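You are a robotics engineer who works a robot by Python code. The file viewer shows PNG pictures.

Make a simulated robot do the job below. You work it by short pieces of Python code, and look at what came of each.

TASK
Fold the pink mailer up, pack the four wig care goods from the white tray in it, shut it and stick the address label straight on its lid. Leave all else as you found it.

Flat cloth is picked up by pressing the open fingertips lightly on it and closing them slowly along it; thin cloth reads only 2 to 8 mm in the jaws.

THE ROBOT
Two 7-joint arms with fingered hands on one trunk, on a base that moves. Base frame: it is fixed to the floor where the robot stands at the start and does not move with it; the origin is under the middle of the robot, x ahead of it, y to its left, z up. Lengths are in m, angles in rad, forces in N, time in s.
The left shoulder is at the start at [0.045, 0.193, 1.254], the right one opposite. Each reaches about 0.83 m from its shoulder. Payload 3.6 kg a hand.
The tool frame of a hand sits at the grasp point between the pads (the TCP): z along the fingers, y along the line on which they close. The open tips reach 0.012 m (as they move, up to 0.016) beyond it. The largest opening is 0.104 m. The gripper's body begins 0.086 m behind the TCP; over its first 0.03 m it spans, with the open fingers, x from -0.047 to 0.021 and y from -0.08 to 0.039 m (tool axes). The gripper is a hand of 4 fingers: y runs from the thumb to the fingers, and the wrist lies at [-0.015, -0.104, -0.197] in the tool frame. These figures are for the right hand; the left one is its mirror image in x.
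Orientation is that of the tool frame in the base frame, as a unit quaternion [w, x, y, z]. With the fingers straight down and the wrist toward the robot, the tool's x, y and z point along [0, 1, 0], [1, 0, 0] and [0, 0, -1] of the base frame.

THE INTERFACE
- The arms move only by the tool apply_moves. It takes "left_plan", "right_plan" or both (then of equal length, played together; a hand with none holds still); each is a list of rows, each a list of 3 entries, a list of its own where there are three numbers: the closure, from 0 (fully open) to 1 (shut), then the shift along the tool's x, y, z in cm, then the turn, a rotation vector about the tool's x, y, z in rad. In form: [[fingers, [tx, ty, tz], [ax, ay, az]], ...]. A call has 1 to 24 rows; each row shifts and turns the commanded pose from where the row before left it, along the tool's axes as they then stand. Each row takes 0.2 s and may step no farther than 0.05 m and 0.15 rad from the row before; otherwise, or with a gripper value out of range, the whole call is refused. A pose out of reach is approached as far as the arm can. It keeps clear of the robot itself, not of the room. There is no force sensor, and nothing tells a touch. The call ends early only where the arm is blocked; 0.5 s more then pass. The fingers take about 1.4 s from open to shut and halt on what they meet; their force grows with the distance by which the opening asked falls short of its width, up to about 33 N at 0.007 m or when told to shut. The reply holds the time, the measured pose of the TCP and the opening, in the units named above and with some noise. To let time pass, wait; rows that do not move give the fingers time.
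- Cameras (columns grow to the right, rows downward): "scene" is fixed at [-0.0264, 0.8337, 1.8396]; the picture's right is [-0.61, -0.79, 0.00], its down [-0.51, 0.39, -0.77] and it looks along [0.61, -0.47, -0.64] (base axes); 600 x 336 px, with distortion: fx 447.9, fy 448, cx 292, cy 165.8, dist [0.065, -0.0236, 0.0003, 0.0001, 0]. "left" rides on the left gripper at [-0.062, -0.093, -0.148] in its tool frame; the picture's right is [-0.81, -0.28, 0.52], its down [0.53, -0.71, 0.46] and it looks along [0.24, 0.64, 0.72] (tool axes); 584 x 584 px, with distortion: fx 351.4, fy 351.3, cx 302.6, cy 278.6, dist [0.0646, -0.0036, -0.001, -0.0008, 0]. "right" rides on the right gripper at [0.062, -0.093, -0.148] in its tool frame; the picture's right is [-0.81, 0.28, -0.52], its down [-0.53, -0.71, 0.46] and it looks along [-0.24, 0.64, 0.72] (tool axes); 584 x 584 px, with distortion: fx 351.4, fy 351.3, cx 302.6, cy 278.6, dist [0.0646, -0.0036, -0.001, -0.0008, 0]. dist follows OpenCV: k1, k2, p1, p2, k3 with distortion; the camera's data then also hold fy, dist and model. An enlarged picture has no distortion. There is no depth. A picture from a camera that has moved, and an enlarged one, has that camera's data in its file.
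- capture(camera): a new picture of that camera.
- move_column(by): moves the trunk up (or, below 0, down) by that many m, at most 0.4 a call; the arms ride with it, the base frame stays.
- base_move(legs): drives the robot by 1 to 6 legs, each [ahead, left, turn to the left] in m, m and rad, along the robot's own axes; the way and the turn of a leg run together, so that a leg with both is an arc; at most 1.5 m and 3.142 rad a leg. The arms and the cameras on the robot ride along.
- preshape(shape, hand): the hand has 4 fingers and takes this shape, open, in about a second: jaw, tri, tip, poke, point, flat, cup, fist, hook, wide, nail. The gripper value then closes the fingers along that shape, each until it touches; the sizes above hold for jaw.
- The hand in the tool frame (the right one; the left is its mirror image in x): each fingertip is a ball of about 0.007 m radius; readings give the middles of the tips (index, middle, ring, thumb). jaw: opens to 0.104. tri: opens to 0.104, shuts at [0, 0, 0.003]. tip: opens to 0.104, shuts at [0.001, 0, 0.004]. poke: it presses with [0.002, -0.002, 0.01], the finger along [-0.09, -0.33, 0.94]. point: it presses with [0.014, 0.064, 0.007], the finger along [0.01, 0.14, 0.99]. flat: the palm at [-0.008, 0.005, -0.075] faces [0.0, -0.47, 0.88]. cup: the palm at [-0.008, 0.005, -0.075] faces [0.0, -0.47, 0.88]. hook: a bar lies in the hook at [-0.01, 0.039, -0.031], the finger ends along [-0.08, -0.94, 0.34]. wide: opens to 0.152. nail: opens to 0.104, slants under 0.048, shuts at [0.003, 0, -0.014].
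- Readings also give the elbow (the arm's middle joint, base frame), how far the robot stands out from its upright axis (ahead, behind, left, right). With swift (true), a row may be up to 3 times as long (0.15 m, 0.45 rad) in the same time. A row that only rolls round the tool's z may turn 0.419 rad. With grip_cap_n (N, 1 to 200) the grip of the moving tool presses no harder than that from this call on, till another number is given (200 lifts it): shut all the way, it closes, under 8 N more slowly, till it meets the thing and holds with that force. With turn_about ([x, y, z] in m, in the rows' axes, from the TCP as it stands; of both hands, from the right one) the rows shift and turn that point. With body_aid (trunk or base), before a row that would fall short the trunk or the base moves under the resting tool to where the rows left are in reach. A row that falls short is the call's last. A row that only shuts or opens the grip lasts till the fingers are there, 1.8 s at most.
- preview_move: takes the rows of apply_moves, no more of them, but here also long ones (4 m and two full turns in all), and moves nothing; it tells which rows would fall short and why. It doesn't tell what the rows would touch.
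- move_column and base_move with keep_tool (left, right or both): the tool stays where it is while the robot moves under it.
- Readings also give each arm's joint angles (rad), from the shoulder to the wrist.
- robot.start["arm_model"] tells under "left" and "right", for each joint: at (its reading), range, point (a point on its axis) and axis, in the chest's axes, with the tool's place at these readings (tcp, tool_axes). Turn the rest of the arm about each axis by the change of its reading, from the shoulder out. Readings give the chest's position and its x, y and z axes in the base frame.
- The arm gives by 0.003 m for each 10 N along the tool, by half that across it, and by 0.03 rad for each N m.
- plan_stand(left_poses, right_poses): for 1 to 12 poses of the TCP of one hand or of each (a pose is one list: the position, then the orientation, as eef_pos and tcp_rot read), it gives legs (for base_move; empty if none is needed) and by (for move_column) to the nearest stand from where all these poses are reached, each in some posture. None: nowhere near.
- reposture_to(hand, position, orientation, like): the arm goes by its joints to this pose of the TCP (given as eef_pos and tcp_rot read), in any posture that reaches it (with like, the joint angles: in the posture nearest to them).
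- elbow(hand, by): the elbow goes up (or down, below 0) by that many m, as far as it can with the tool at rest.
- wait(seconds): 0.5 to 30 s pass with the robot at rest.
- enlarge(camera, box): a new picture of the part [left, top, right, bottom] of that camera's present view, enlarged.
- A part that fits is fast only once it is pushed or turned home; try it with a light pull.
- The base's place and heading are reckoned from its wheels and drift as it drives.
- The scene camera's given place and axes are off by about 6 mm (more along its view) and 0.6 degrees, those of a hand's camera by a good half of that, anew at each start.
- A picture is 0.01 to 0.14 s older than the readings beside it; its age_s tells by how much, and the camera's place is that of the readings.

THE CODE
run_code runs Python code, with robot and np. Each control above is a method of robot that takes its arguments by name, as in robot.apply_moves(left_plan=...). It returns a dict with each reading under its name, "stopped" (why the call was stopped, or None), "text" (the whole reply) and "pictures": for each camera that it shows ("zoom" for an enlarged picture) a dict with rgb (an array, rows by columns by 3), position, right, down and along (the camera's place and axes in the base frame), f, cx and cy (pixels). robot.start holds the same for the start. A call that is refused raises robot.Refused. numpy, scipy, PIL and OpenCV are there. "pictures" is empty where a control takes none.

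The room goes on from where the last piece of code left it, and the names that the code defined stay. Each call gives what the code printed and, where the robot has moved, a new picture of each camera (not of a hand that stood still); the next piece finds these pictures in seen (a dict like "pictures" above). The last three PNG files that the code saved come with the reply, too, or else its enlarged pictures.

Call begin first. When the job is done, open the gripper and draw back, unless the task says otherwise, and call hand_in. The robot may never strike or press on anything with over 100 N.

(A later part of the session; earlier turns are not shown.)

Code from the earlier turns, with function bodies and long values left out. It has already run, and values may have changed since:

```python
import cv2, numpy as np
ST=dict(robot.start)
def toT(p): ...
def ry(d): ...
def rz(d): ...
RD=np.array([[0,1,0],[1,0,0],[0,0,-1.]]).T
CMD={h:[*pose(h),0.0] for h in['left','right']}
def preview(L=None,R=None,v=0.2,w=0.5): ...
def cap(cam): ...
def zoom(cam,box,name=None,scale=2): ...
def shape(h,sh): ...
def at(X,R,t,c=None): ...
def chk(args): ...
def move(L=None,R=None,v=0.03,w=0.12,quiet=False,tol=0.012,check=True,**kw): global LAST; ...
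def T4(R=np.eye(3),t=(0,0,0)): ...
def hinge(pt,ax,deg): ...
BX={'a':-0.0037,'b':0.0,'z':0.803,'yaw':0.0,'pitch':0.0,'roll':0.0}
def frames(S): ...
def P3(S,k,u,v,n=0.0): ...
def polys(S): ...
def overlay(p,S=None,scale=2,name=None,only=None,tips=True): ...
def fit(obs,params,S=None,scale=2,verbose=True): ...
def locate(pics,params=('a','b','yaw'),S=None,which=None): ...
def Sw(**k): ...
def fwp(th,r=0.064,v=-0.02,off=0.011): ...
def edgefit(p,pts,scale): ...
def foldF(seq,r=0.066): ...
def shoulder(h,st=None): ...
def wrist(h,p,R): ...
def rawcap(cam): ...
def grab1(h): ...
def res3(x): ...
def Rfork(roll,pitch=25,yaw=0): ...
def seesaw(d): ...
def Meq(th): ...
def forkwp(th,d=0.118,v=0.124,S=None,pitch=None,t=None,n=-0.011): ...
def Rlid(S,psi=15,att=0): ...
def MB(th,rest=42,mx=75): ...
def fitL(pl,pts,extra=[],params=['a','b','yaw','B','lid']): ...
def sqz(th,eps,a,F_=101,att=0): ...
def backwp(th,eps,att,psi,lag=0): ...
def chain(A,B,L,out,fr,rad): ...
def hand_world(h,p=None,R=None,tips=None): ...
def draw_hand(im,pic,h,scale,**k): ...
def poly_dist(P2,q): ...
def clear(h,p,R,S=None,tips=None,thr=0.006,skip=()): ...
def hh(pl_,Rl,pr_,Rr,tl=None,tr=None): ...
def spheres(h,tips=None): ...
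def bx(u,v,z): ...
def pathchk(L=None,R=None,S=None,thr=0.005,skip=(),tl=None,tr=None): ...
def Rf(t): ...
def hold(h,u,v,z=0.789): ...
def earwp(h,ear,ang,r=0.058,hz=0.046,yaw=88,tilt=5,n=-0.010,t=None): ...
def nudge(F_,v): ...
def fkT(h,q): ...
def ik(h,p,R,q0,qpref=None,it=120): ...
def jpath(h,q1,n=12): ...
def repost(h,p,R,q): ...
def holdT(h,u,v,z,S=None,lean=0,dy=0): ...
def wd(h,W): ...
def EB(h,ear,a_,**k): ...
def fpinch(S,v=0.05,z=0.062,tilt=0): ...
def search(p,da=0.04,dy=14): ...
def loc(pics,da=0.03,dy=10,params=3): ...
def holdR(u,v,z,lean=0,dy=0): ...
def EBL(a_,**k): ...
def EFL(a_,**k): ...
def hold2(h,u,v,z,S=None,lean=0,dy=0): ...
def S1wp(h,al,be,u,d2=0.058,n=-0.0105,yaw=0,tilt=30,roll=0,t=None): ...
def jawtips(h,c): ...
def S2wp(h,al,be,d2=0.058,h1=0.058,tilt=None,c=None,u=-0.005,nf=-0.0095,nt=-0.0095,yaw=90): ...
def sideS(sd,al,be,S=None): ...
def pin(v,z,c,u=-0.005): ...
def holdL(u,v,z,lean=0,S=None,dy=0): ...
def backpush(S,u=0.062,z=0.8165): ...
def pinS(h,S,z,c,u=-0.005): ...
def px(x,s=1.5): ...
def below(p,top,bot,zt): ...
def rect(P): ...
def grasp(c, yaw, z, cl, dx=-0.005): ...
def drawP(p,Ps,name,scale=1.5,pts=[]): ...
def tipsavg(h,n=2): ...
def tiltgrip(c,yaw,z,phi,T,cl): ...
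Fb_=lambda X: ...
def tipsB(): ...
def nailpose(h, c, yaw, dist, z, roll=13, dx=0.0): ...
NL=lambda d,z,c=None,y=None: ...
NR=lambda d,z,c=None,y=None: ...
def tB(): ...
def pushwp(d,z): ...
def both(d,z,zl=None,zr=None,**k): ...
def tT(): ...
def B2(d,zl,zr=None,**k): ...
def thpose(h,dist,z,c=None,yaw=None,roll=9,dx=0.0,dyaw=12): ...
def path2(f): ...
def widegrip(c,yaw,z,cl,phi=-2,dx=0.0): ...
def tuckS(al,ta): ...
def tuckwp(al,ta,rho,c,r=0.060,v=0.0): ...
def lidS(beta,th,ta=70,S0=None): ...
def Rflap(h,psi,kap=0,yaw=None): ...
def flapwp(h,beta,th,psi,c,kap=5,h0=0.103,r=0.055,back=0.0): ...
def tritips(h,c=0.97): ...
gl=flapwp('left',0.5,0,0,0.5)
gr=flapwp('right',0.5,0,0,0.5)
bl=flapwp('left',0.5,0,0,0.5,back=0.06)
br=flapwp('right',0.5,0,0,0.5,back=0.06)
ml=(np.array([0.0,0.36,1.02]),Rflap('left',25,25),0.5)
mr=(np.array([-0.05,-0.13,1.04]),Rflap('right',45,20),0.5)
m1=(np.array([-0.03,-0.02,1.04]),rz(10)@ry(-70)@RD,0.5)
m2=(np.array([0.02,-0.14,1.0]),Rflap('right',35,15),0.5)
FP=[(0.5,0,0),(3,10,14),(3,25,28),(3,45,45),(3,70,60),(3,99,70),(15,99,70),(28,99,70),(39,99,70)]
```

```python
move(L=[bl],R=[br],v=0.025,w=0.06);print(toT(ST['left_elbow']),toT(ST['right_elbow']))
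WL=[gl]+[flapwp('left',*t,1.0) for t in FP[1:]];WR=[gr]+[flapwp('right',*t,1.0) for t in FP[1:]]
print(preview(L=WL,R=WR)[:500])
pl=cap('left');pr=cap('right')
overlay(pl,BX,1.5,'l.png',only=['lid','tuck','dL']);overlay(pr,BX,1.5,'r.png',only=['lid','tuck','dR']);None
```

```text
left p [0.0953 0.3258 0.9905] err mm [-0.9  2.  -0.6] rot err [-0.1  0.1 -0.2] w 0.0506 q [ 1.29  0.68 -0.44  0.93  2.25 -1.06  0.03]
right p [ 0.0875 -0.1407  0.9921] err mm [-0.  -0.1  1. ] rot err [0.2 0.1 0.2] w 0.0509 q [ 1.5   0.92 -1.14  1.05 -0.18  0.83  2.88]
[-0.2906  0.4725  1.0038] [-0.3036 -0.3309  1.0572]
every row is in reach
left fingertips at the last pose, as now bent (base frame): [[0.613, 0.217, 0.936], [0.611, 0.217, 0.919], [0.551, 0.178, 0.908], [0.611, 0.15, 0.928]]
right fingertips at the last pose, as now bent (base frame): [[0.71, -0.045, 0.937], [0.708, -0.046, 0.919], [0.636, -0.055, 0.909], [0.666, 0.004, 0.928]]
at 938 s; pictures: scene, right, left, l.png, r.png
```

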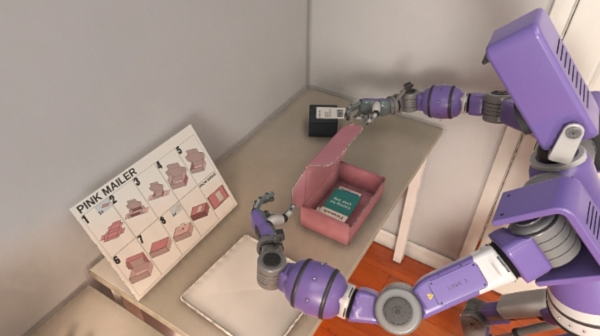

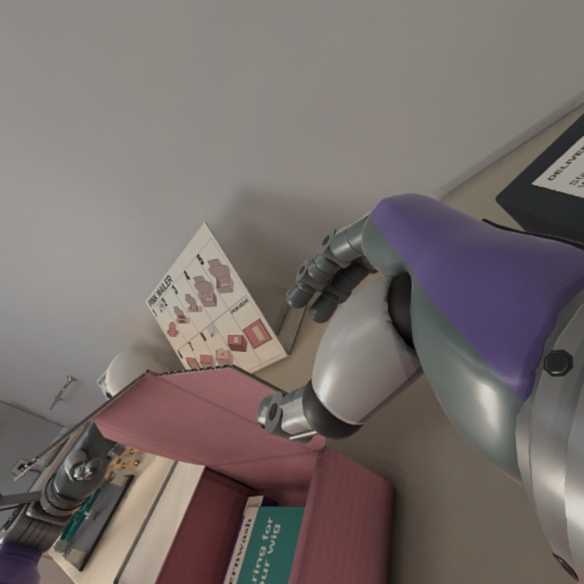

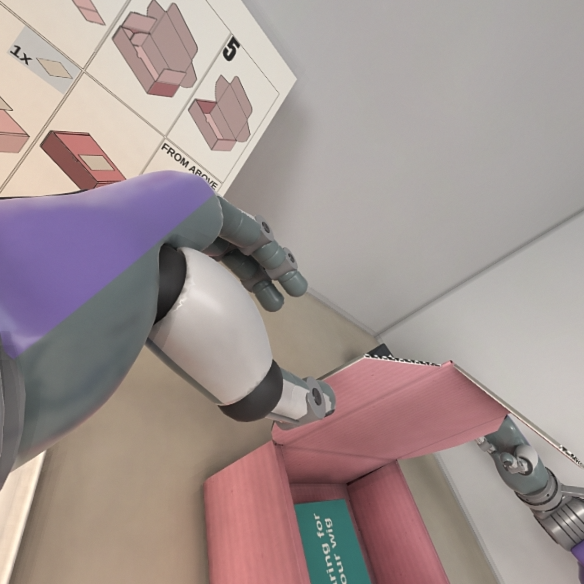

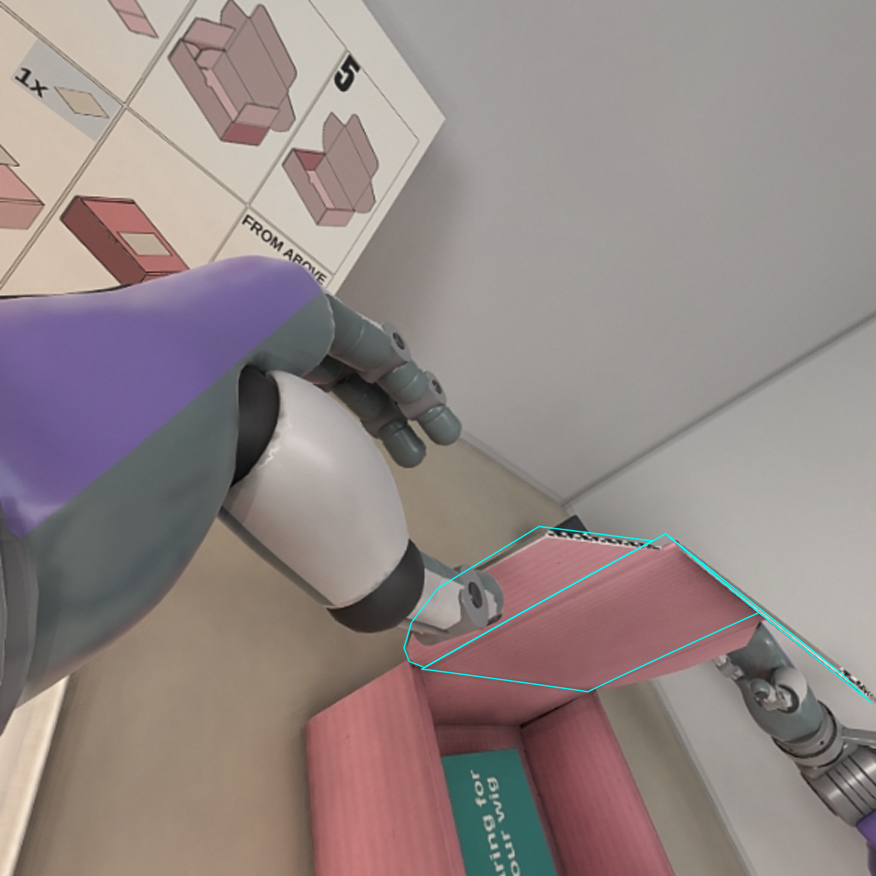

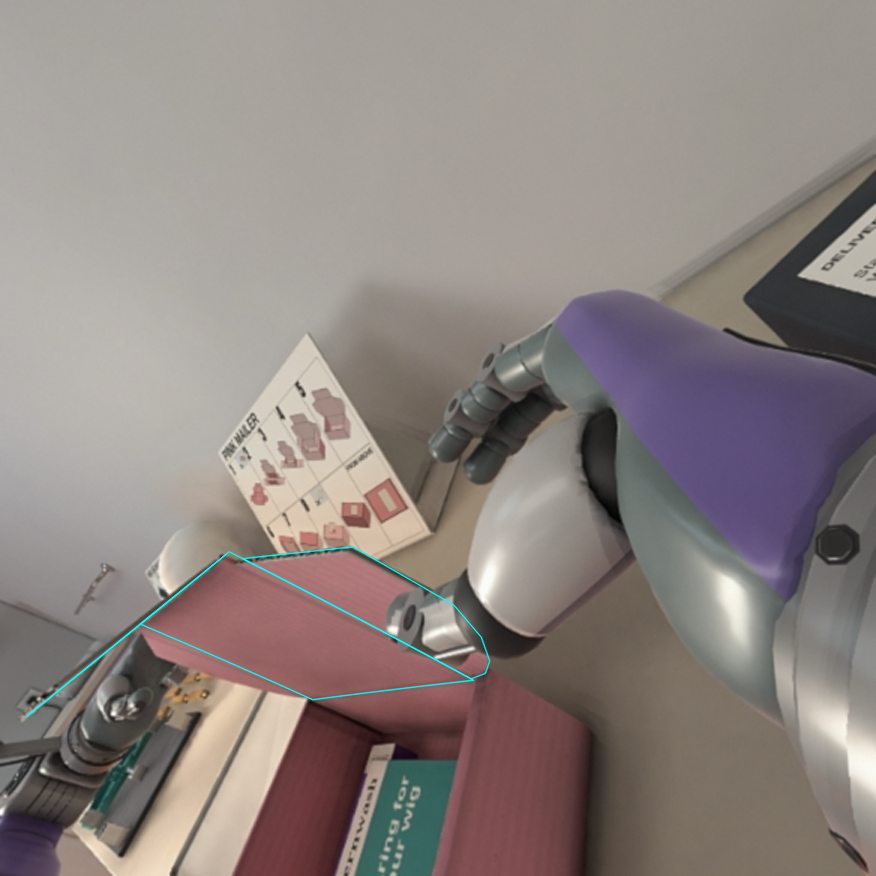

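```python
S=dict(BX);fit([(pl,'dL',(0.2795,0.185),(547,537)),(pl,'lid',(0.3115,0.114),(673,543)),(pr,'dR',(0.2795,-0.185),(353,550)),(pr,'lid',(0.3115,-0.114),(230,556))],['a','yaw'],S,1.5)
BX['a']=S['a'];BX['yaw']=S['yaw']
gl=flapwp('left',0.5,0,0,0.5);gr=flapwp('right',0.5,0,0,0.5)
move(L=[gl],R=[gr],v=0.02,quiet=True)
move(L=[(None,None,1.0)],R=[(None,None,1.0)],grip_cap_n=20)
def both(t,c=1.0,**k): return dict(L=[flapwp('left',*x,c,**k) for x in t],R=[flapwp('right',*x,c,**k) for x in t])
move(**both(FP[1:4]),v=0.008,w=0.06,grip_cap_n=20)
pl=cap('left');pr=cap('right');S=lidS(3,45)
overlay(pl,S,1.5,'l.png',only=['lid','tuck','dL','oL']);overlay(pr,S,1.5,'r.png',only=['lid','tuck','dR','oR']);None
```

```text
{'a': np.float64(0.0096), 'yaw': np.float64(-0.2536)} res mm [1.6 1.1 1.2 2.3]
left p [0.0882 0.2675 0.9849] err mm [-0.7  2.3 -1. ] rot err [-0.1  0.1 -0.4] w 0.0 q [ 1.2   0.67 -0.49  1.17  2.22 -0.86  0.12]
right p [ 0.0879 -0.079   0.9866] err mm [0.5 0.8 0.7] rot err [ 0.4  0.1 -0.1] w 0.0001 q [ 1.48  0.88 -1.15  1.2  -0.19  0.65  2.88]
left p [0.0401 0.2567 0.9836] err mm [-2.1  6.1 -0.1] rot err [-0.1  0.2  0.1] w 0.0 q [ 1.46  1.07 -1.44  2.06  2.59  0.88  0.18]
right p [ 0.0404 -0.0684  0.9847] err mm [-0.4 -3.7  1. ] rot err [ 0.1 -0.  -0.3] w 0.0002 q [ 0.7   0.68 -0.43  2.06 -0.26 -0.64  2.46]
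at 945 s; pictures: scene, right, left, l.png, r.png
```

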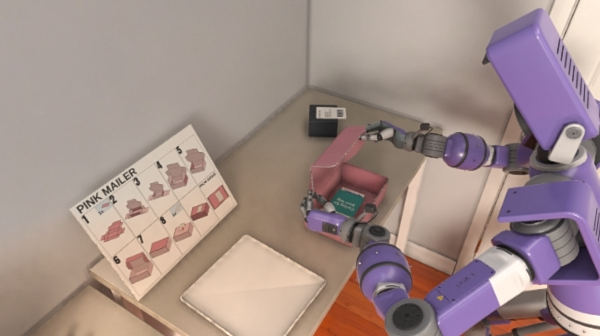

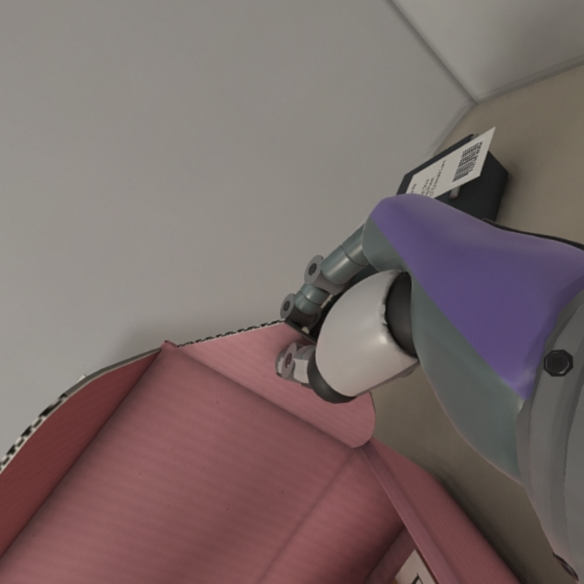

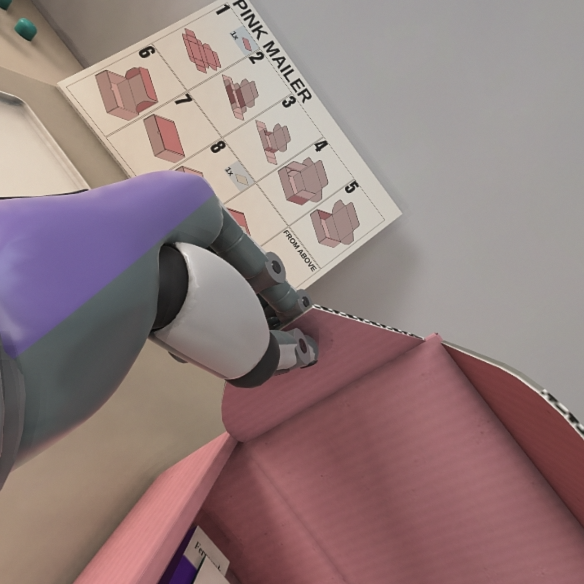

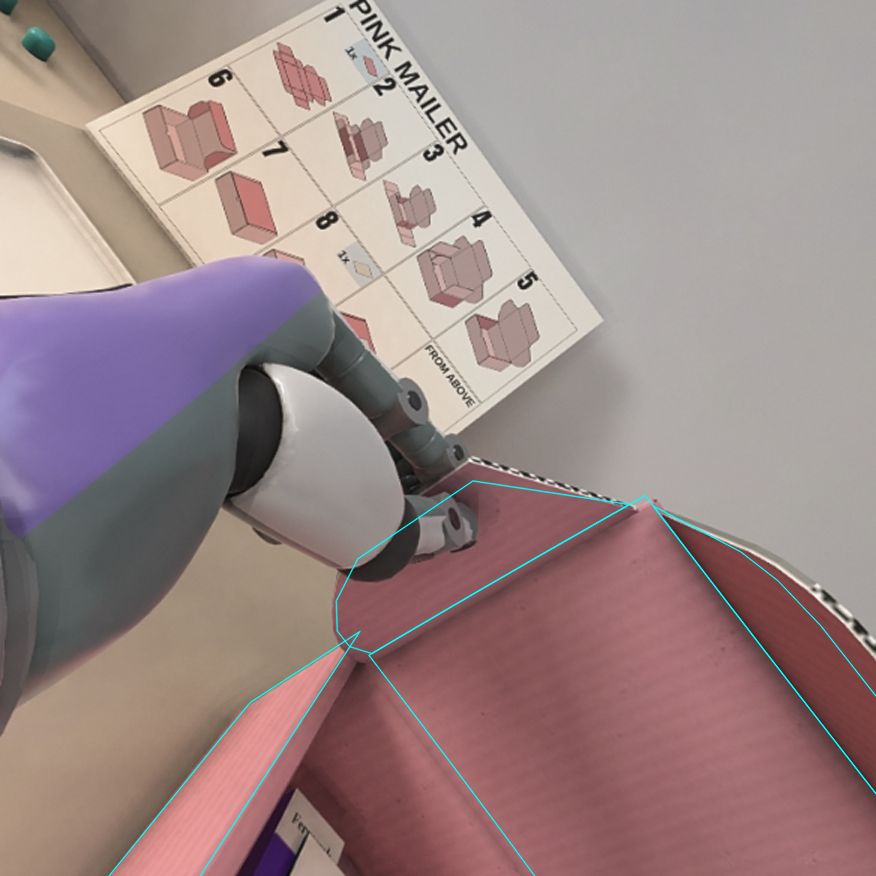

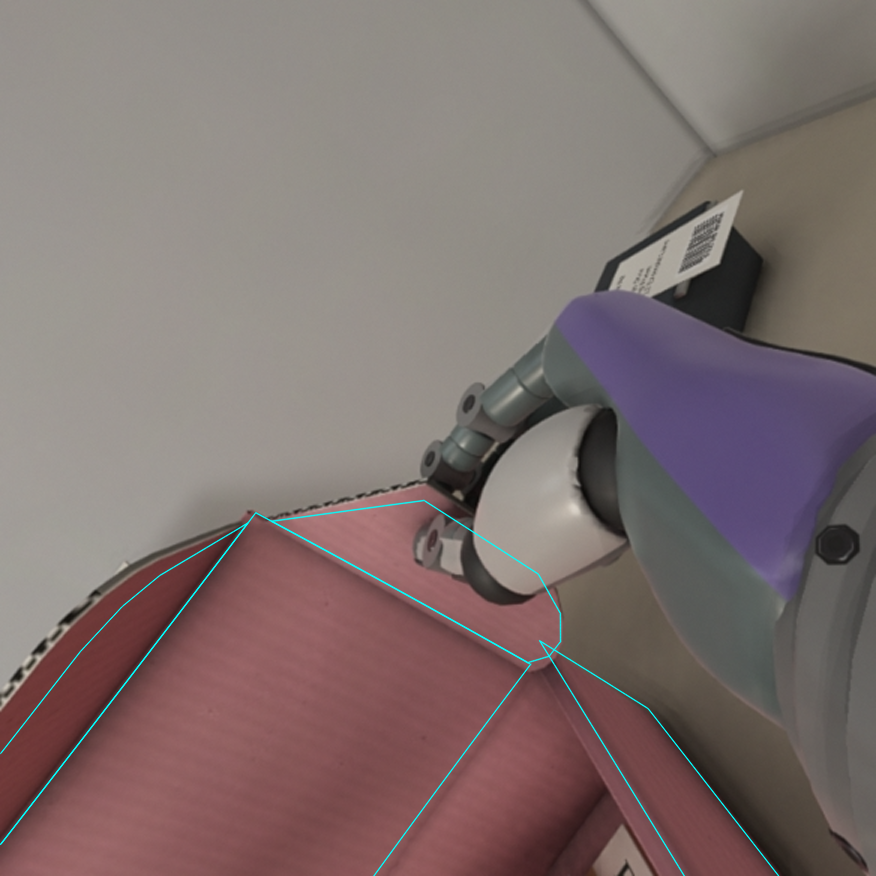

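```python
move(**both([(1,70,58),(1,99,70)]),v=0.008,w=0.06,grip_cap_n=14)
print(tipsavg('right',1),tipsavg('left',1))
pl=cap('left');pr=cap('right');S=lidS(1,99)
overlay(pl,S,1.5,'l.png',only=['lid','dL']);overlay(pr,S,1.5,'r.png',only=['lid','dR']);None
```

```text
left p [0.025  0.2087 0.9853] err mm [-2.3  5.9  0.4] rot err [-0.2 -0.3  0.9] w 0.0 q [ 1.39  0.66 -1.41  2.08  2.61  1.68 -0.06]
right p [ 0.0261 -0.0212  0.9846] err mm [-0.3 -4.4 -0.3] rot err [-0.3  0.1 -0.6] w 0.0002 q [ 0.69  0.19 -0.54  2.07 -0.88 -1.13  2.43]
[[ 0.009   0.0048  0.0029]
 [-0.0081  0.0051  0.0041]
 [-0.0257 -0.0037 -0.0653]
 [ 0.0018 -0.0103  0.003 ]] [[-0.0054  0.0037  0.0037]
 [ 0.0093  0.0053  0.0033]
 [ 0.0248 -0.0043 -0.0655]
 [ 0.0007 -0.0091  0.004 ]]
at 948 s; pictures: scene, right, left, l.png, r.png
```

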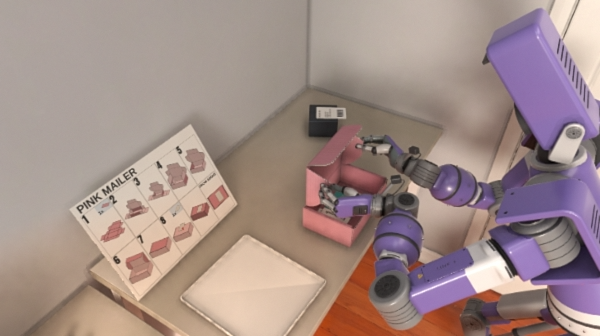

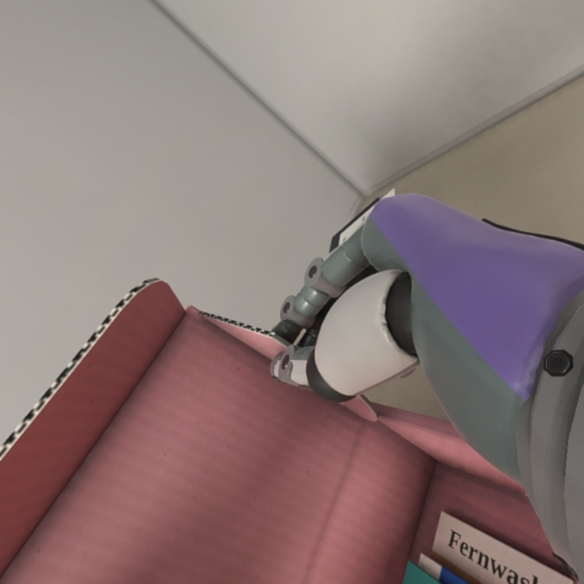

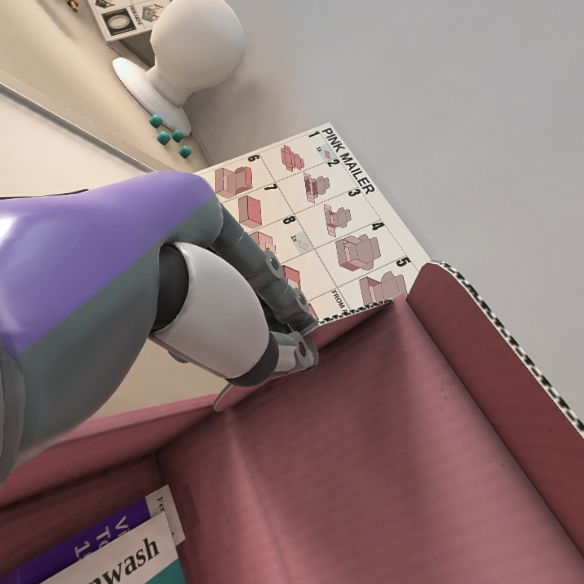

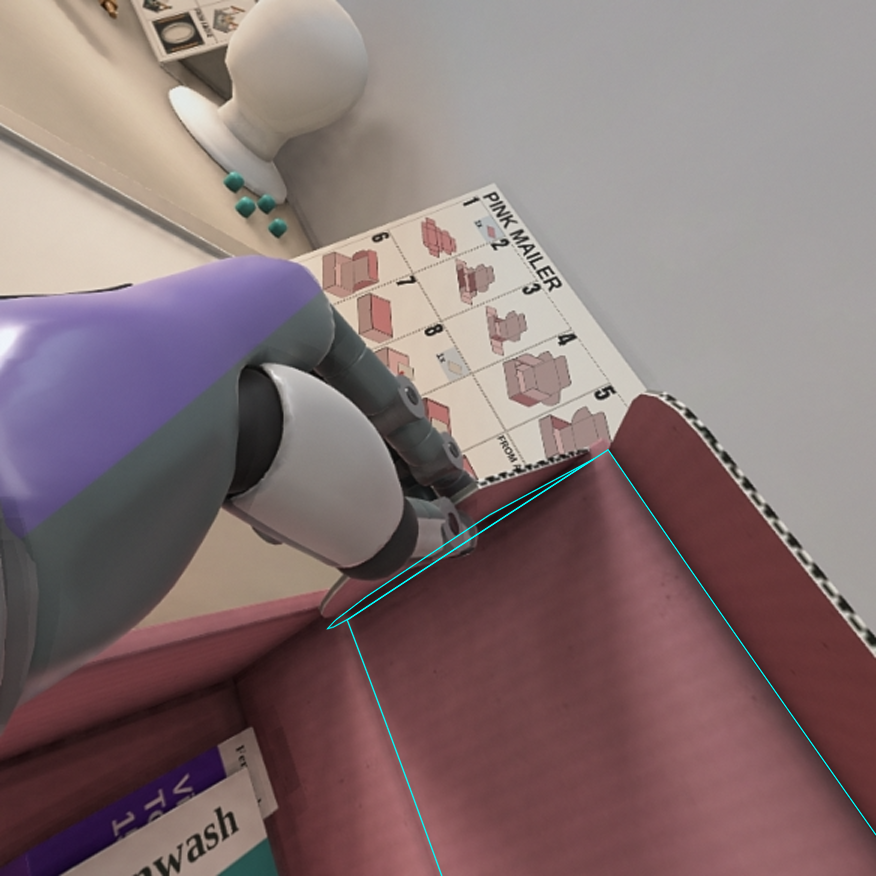

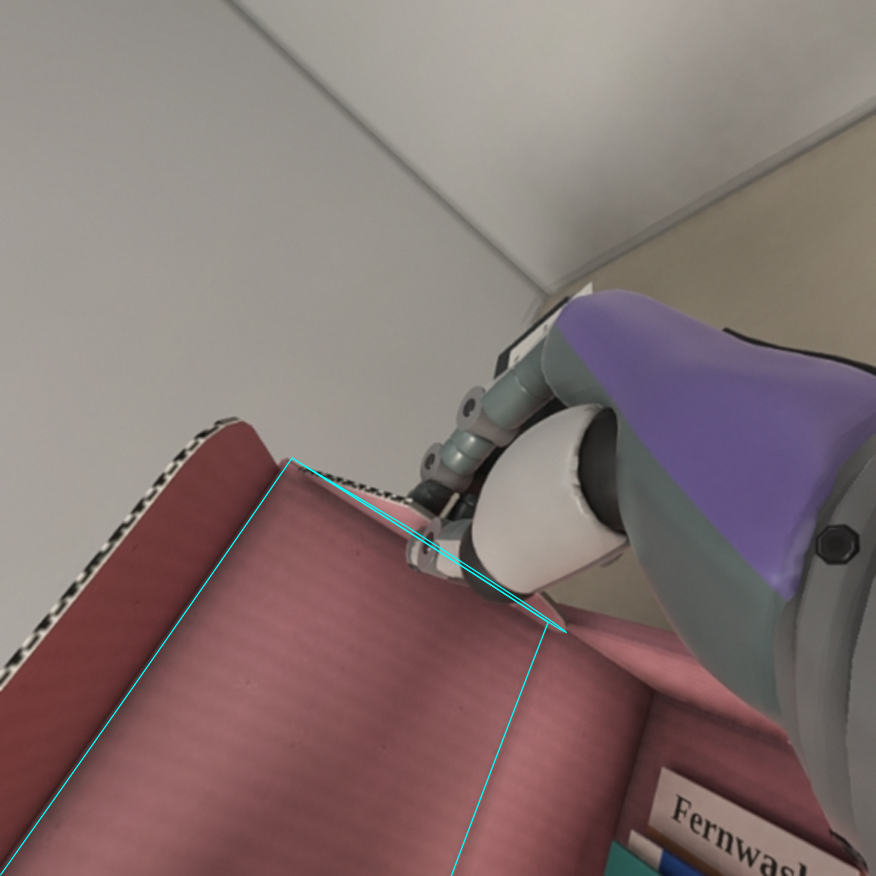

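```python
za=zoom('left',[130,220,460,500],'za.png',1.5)
zb=zoom('right',[130,230,460,520],'zb.png',1.5)
```

```text
at 948 s; pictures: za.png, zb.png
```

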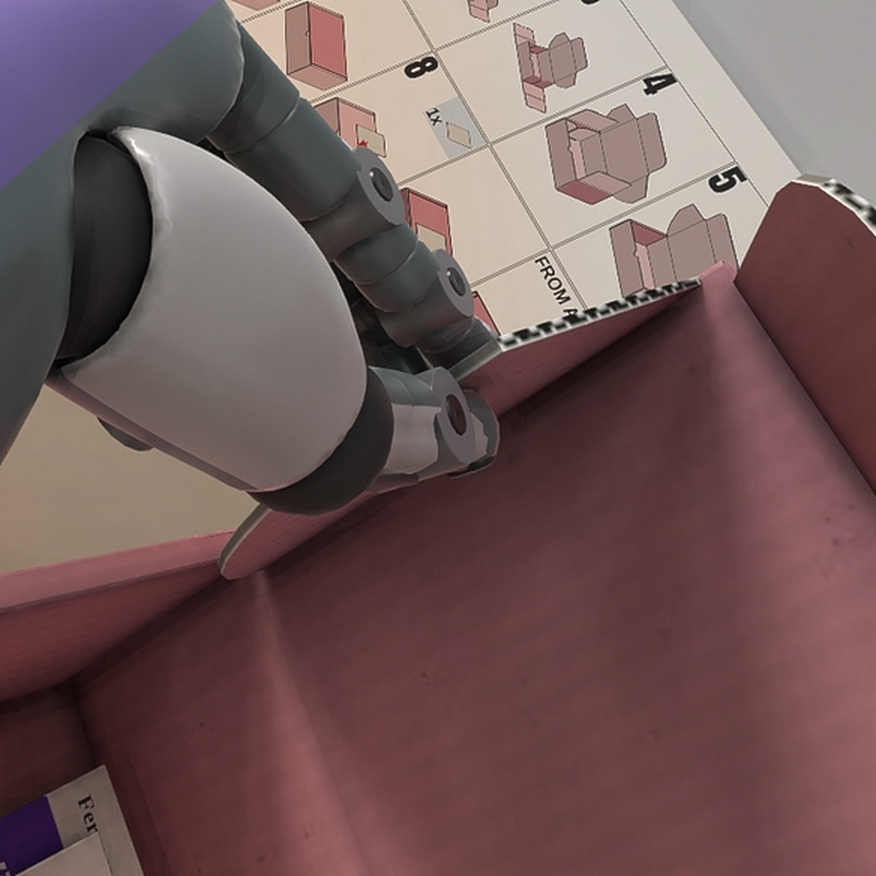

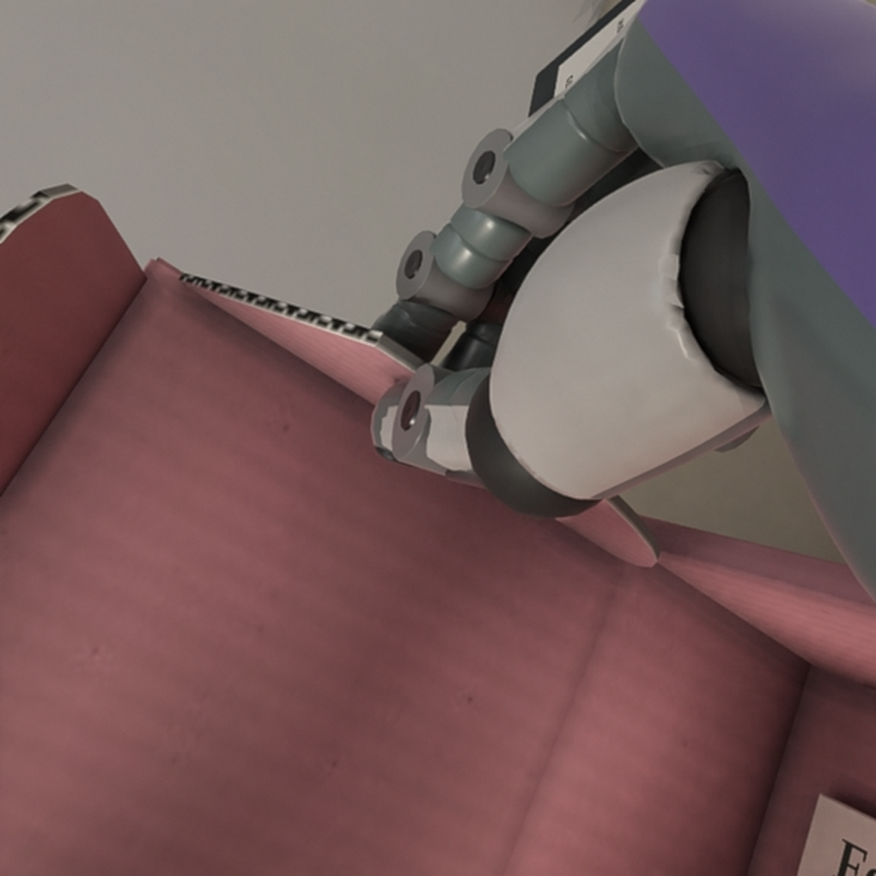

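```python
S=lidS(1,90)
fit([(za,'dL',(0.2795,0.185,0.0013),(503,351)),(za,'dL',(0.3045,0.1155,0.0013),(700,285)),(za,'lid',(0.3115,0.114),(724,262)),(za,'base',(0.077,0.1177,0),(73,683)),
     (zb,'dR',(0.2795,-0.185,0.0013),(377,346)),(zb,'dR',(0.3045,-0.1155,0.0013),(181,280)),(zb,'lid',(0.3115,-0.114),(157,259)),(zb,'base',(0.077,-0.1177,0),(808,665))],['a','b','yaw','lid','dL','dR'],S,1.5)
print(BX)
```

```text
{'a': np.float64(0.0078), 'b': np.float64(0.0964), 'yaw': np.float64(-0.2736), 'lid': np.float64(-1.8273), 'dL': np.float64(93.7564), 'dR': np.float64(90.6671)} res mm [0.1 1.4 1.8 1.1 0.8 2.4 2.5 0.6]
{'a': np.float64(0.009577732559324625), 'b': np.float64(0.0930754455605356), 'z': 0.8026, 'yaw': np.float64(-0.2536282050688547), 'pitch': 0, 'roll': 0, 'F': np.float64(87.53399414753947), 'B': np.float64(91.62226081785785), 'lid': np.float64(-1.0956434453424173), 'tuck': 70, 'eFL': 90, 'eBL': 90, 'oL': 90, 'sL': 90, 'iL': 90, 'dL': 0, 'eFR': 90, 'eBR': 90, 'oR': 90, 'sR': 90, 'iR': 90, 'dR': 0.0}
at 948 s; pictures: none, as the robot has not moved
```

```python
BX['a']=0.008;BX['b']=0.0948
move(**both([(0,104,71)]),v=0.006,w=0.06,grip_cap_n=13,quiet=True)
move(**both([(8,104,71),(16,104,71),(24,104,71)]),v=0.008,w=0.06,grip_cap_n=13)
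pl=cap('left');pr=cap('right');S=lidS(24,96)
overlay(pl,S,1.5,'l.png',only=['lid','dL','base']);overlay(pr,S,1.5,'r.png',only=['lid','dR','base']);None
```

```text
left p [-0.0104  0.204   0.9574] err mm [-1.5  4.1  2.3] rot err [-0.2 -0.7  1.1] w 0.0 q [ 1.19  0.63 -1.35  2.11  2.43  1.7  -0.1 ]
right p [-0.0093 -0.0139  0.9581] err mm [ 0.5 -3.8  3. ] rot err [-0.1 -0.6 -1. ] w 0.0008 q [ 0.6   0.25 -0.65  2.1  -1.01 -1.18  2.58]
at 951 s; pictures: scene, right, left, l.png, r.png
```

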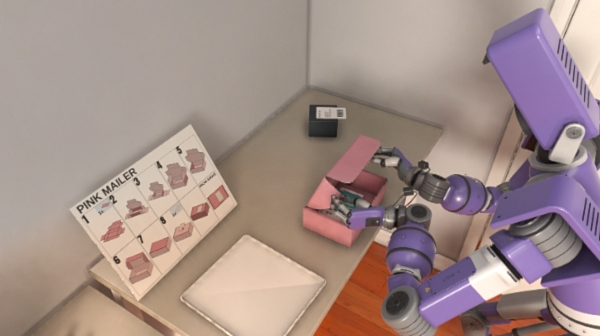

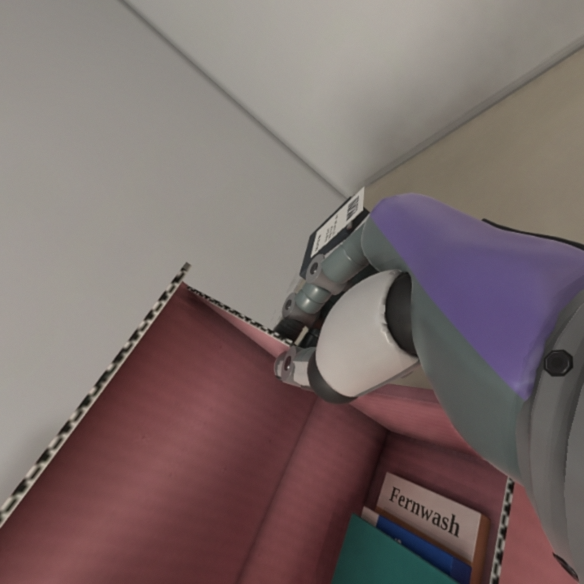

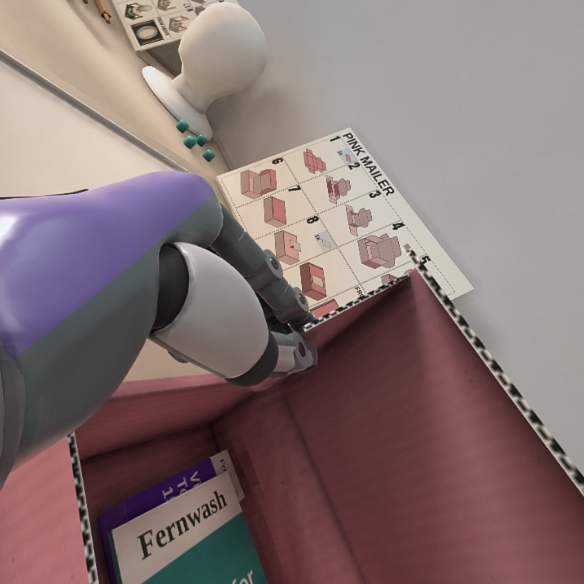

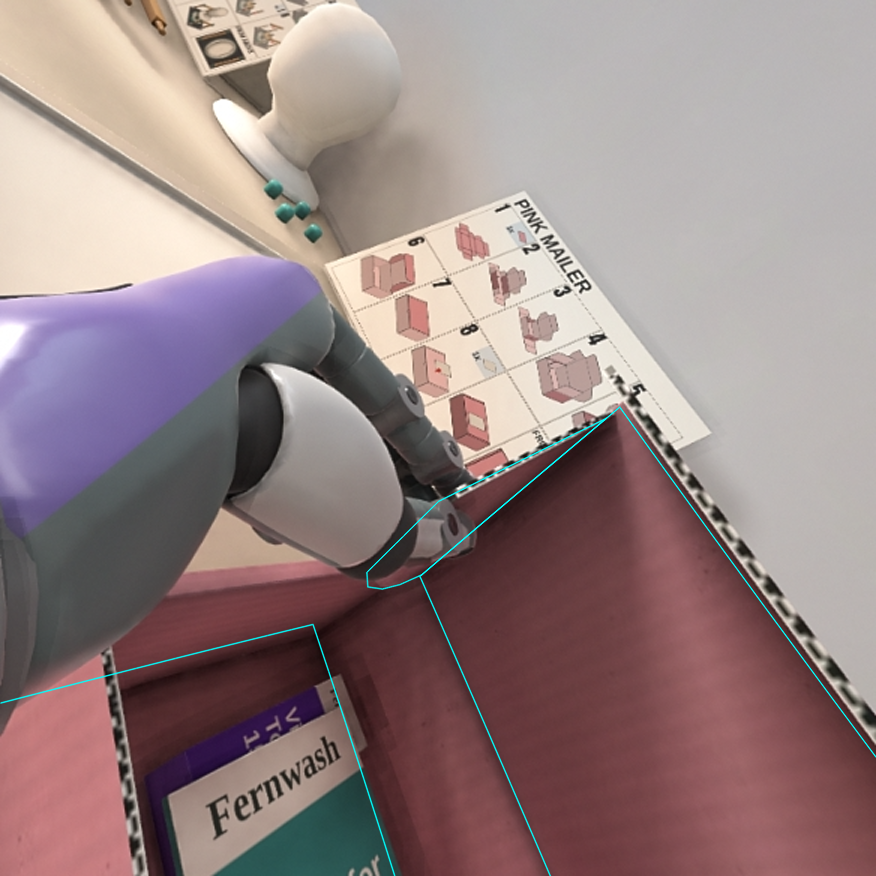

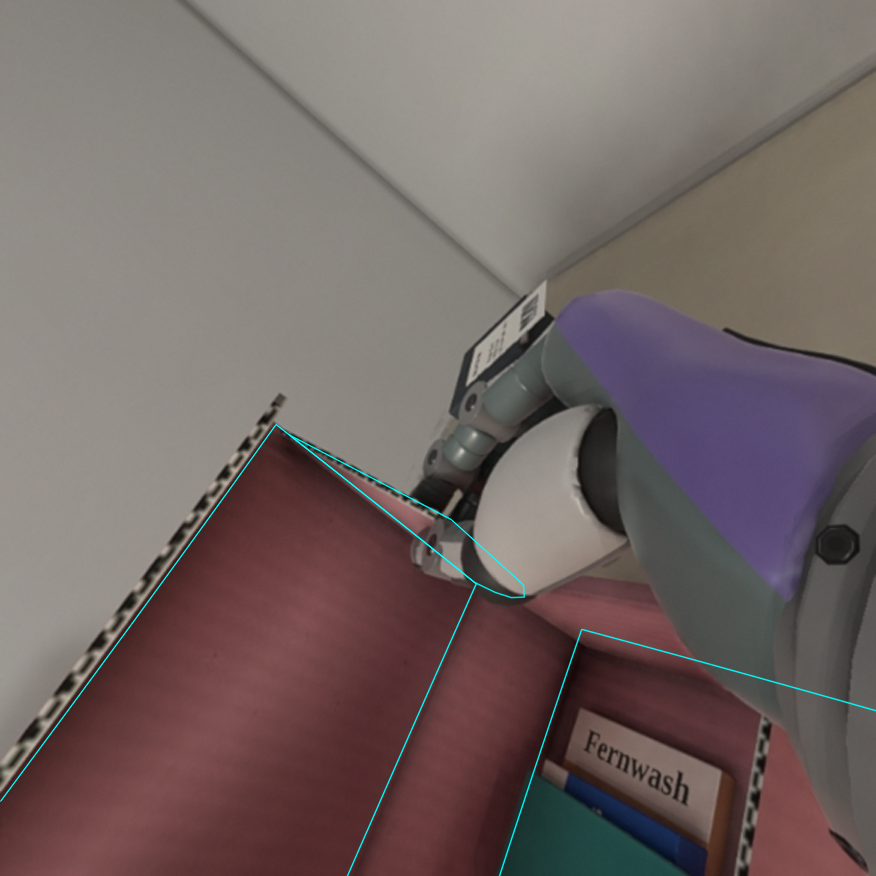

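```python
move(**both([(33,104,71),(43,104,71)]),v=0.008,w=0.06,grip_cap_n=13)
pl=cap('left');pr=cap('right');S=lidS(41,96)
overlay(pl,S,1.5,'l.png',only=['lid','dL','base']);overlay(pr,S,1.5,'r.png',only=['lid','dR','base'])
zs=zoom('scene',[280,130,420,250],'zs.png',1.3)
```

```text
left p [-0.0296  0.2043  0.9226] err mm [-2.1  4.3  1. ] rot err [-0.3 -0.6  1. ] w 0.0 q [ 1.12  0.63 -1.39  2.08  2.35  1.7  -0.04]
right p [-0.0284 -0.013   0.9236] err mm [-0.1 -2.9  2. ] rot err [-0.1 -0.6 -1. ] w 0.0012 q [ 0.52  0.27 -0.68  2.07 -1.11 -1.16  2.7 ]
at 953 s; pictures: scene, right, left, l.png, r.png, zs.png
```

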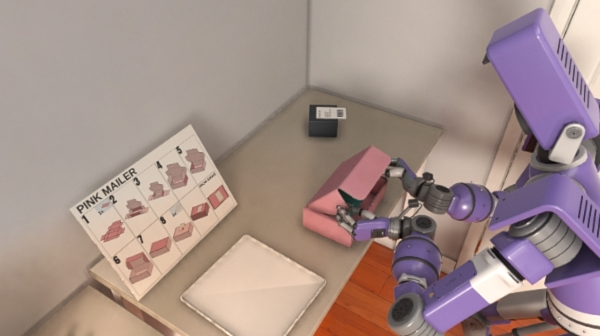

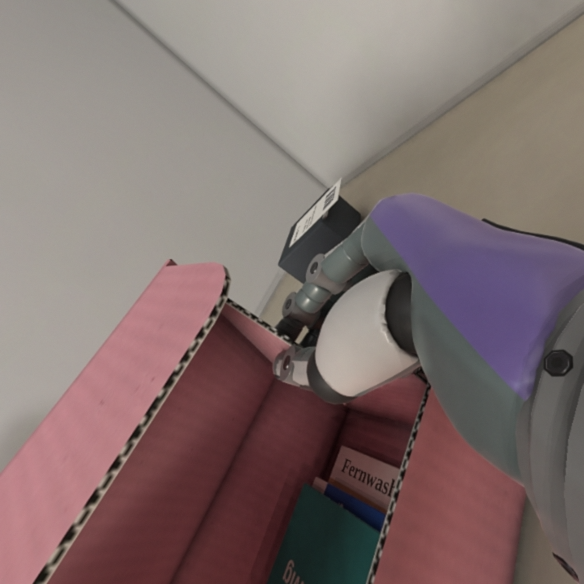

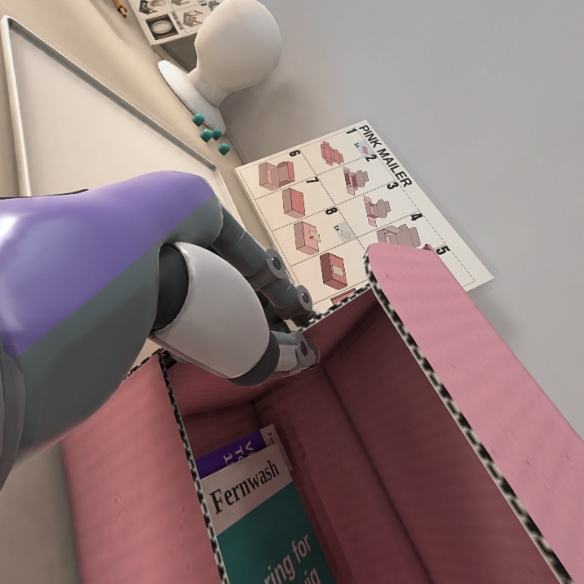

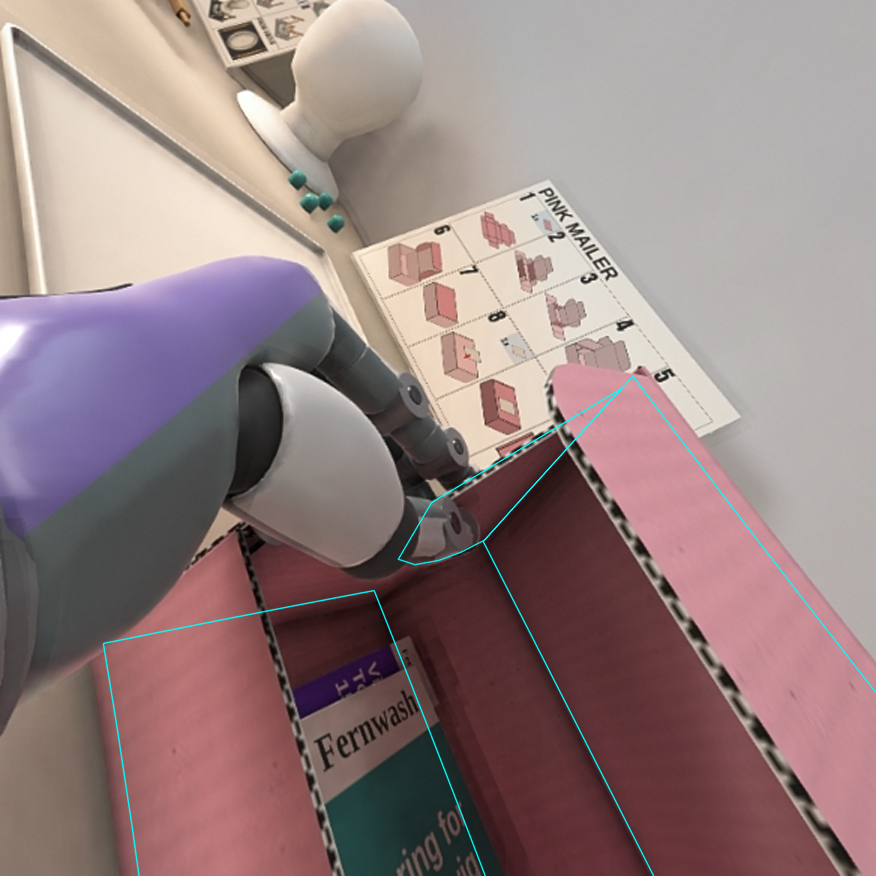

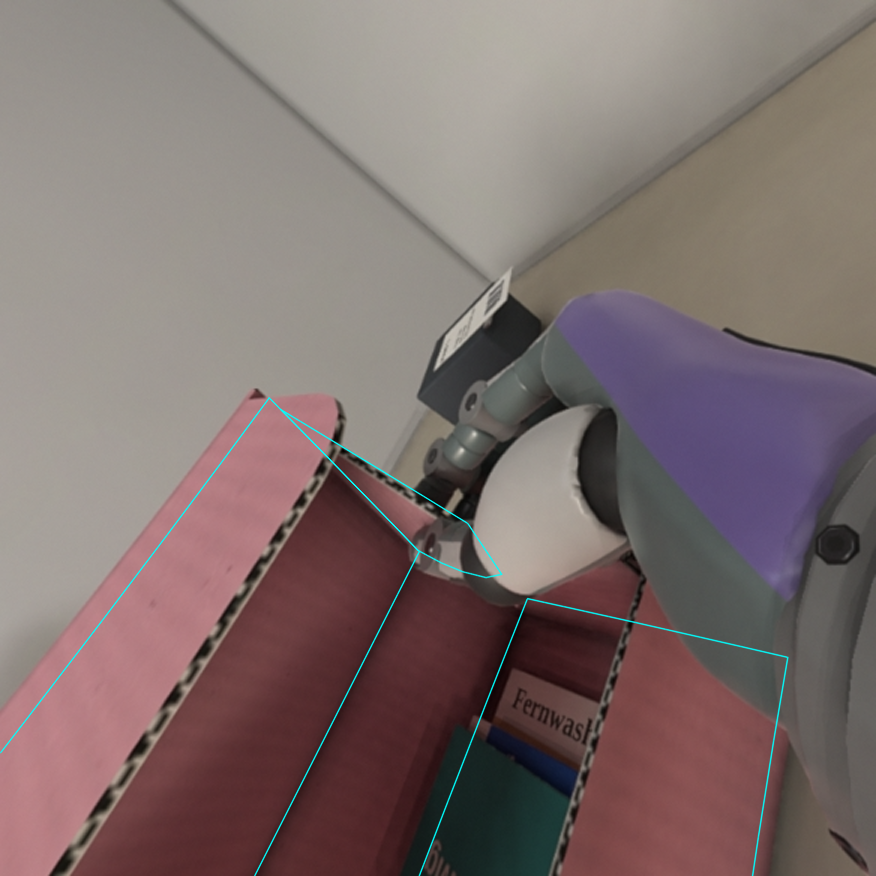

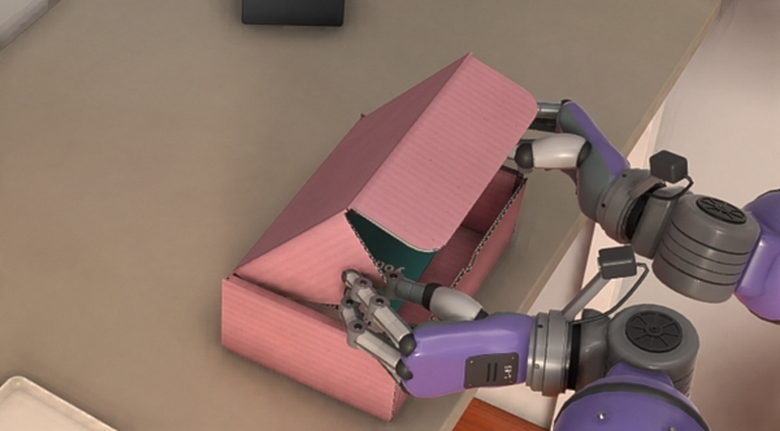

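```python
move(**both([(42,96,69)]),v=0.005,w=0.06,grip_cap_n=13)
move(**both([(42,89,68)]),v=0.005,w=0.06,grip_cap_n=13)
zs=zoom('scene',[280,130,420,250],'zs.png',1.3)
```

```text
left p [-0.0297  0.212   0.9227] err mm [-2.2  4.4 -0. ] rot err [-0.1 -0.6  0.5] w 0.0 q [ 1.12  0.68 -1.39  2.1   2.36  1.64 -0.02]
right p [-0.0294 -0.0196  0.9246] err mm [-0.9 -1.9  1.9] rot err [ 0.  -0.6 -0.9] w 0.0011 q [ 0.51  0.32 -0.66  2.09 -1.06 -1.12  2.7 ]
left p [-0.03    0.2146  0.9234] err mm [-2.5  0.2  0.8] rot err [-0.3 -0.3  0.3] w 0.0 q [ 1.11  0.71 -1.38  2.11  2.37  1.6  -0.01]
right p [-0.029  -0.0237  0.9236] err mm [-0.5  0.8  1. ] rot err [-0.1 -0.5 -0.7] w 0.0012 q [ 0.5   0.35 -0.65  2.1  -1.04 -1.1   2.7 ]
at 955 s; pictures: scene, right, left, zs.png
```

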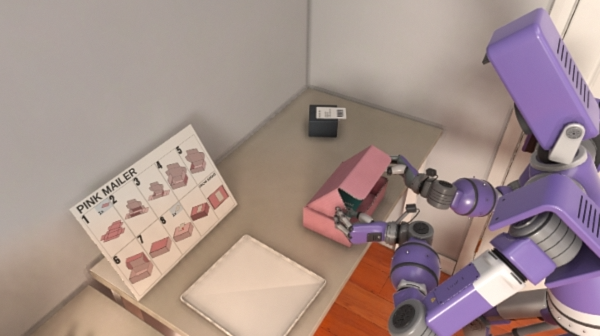

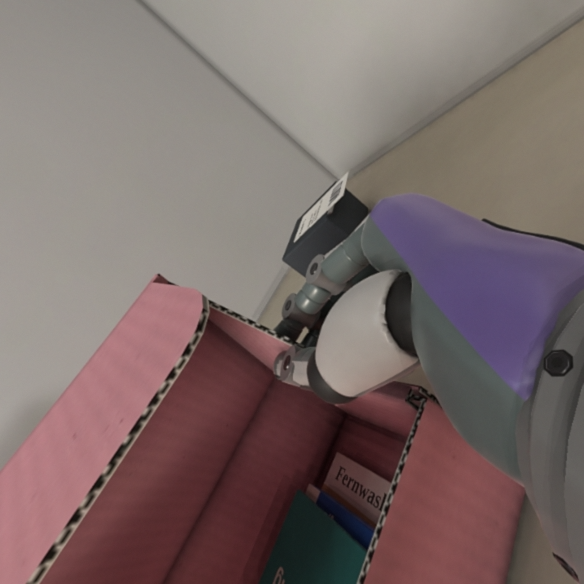

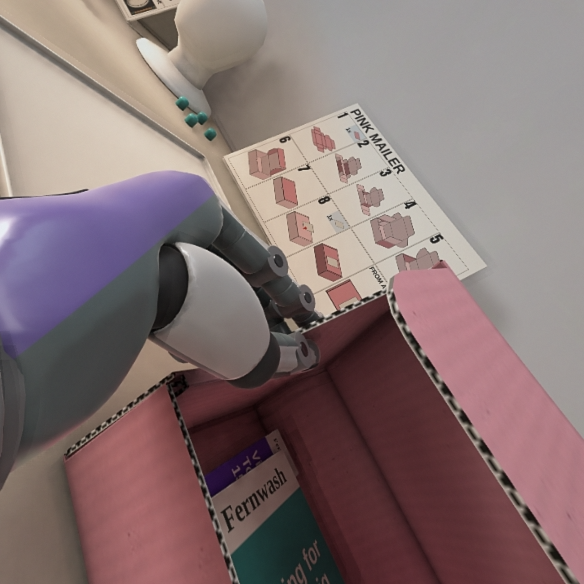

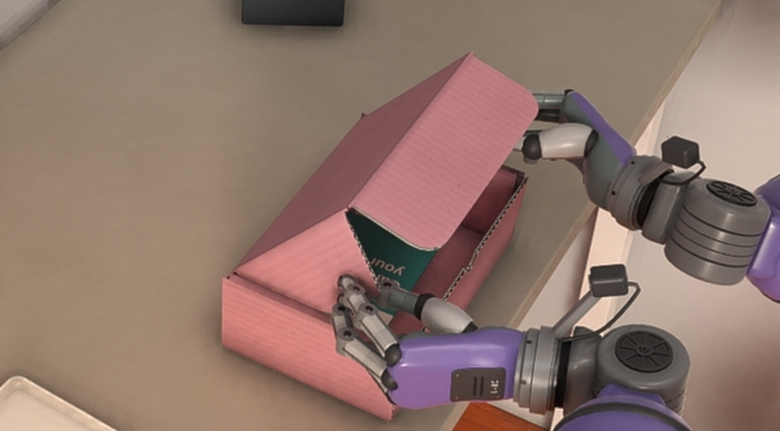

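```python
p,R,c=CMD['right']
def presswp(beta,h0=0.075,off=0.0,c=0.0,ta=68,v=0.0,hand='right'):
    S=lidS(beta,88,ta);T=tritips(hand,c);m=(T[0]+T[3])/2
    dy=np.degrees(np.arctan2(0.008,T[0,1]-T[3,1]))
    R=rz(S['yaw']+(90-dy if hand=='right' else -90+dy))@RD
    return at(P3(S,'lid',0.1585+h0,v,-0.0027-0.0072-off),R,m,c)
w=presswp(40);print(np.round([w[0]+w[1]@t for t in tritips('right',0)],4))
for b_ in (40,55,68,80,90):
    w=presswp(b_);print(b_,np.round(w[0],3),clear('right',w[0],w[1],lidS(b_,88),tritips('right',0),thr=0.008))
r1=(p+np.array([-0.045,0,0.004]),R,0.65);r2=(np.array([-0.06,-0.09,0.95]),R,0.65)
r3=(np.array([0.02,-0.12,1.0]),rz(45)@ry(-30)@RD,0.4);w=presswp(40,off=0.03)
r4=(np.array([0.07,-0.03,1.04]),w[1],0.0);r5=(np.array([0.07,w[0][1],1.03]),w[1],0.0)
wd('right',[r1,r2,r3,r4,r5,w])
pathchk(R=[(None,None,0.65),r1,r2,r3,r4,r5,w],S=lidS(40,88,68),tr=tritips('right',0.6),tl=tritips('left'),thr=0.01)
print(preview(R=[r1,r2,r3,r4,r5,w])[:300])
```

```text
[[0.0439 0.1548 0.9459]
 [0.0608 0.1536 0.9464]
 [0.0733 0.0895 1.0144]
 [0.0433 0.0345 0.9469]]
40 [0.048 0.095 0.949] ['lid/f0_7 -1', 'lid/t_8 -0']
55 [0.033 0.095 0.937] ['lid/f0_7 -1', 'lid/t_8 -0']
68 [0.022 0.095 0.923] ['lid/f0_7 -1', 'lid/t_8 -0']
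80 [0.016 0.095 0.908] ['lid/f0_7 -1', 'lid/t_8 -0']
90 [0.013 0.096 0.895] ['lid/f0_7 -1', 'lid/t_8 -0']
right wrist/dist ['[-0.3  -0.    0.93] 0.317', '[-0.28 -0.07  0.95] 0.294', '[-0.1  -0.26  1.12] 0.419', '[ 0.08 -0.14  1.24] 0.569', '[ 0.08 -0.01  1.23] 0.574', '[ 0.08 -0.01  1.17] 0.571']
clear: {} hands wrist-wrist 93
every row is in reach
right fingertips at the last pose, as now bent (base frame): [[0.723, 0.117, 0.966], [0.739, 0.122, 0.965], [0.757, 0.118, 1.034], [0.735, 0.106, 0.966]]
at 955 s; pictures: scene
```

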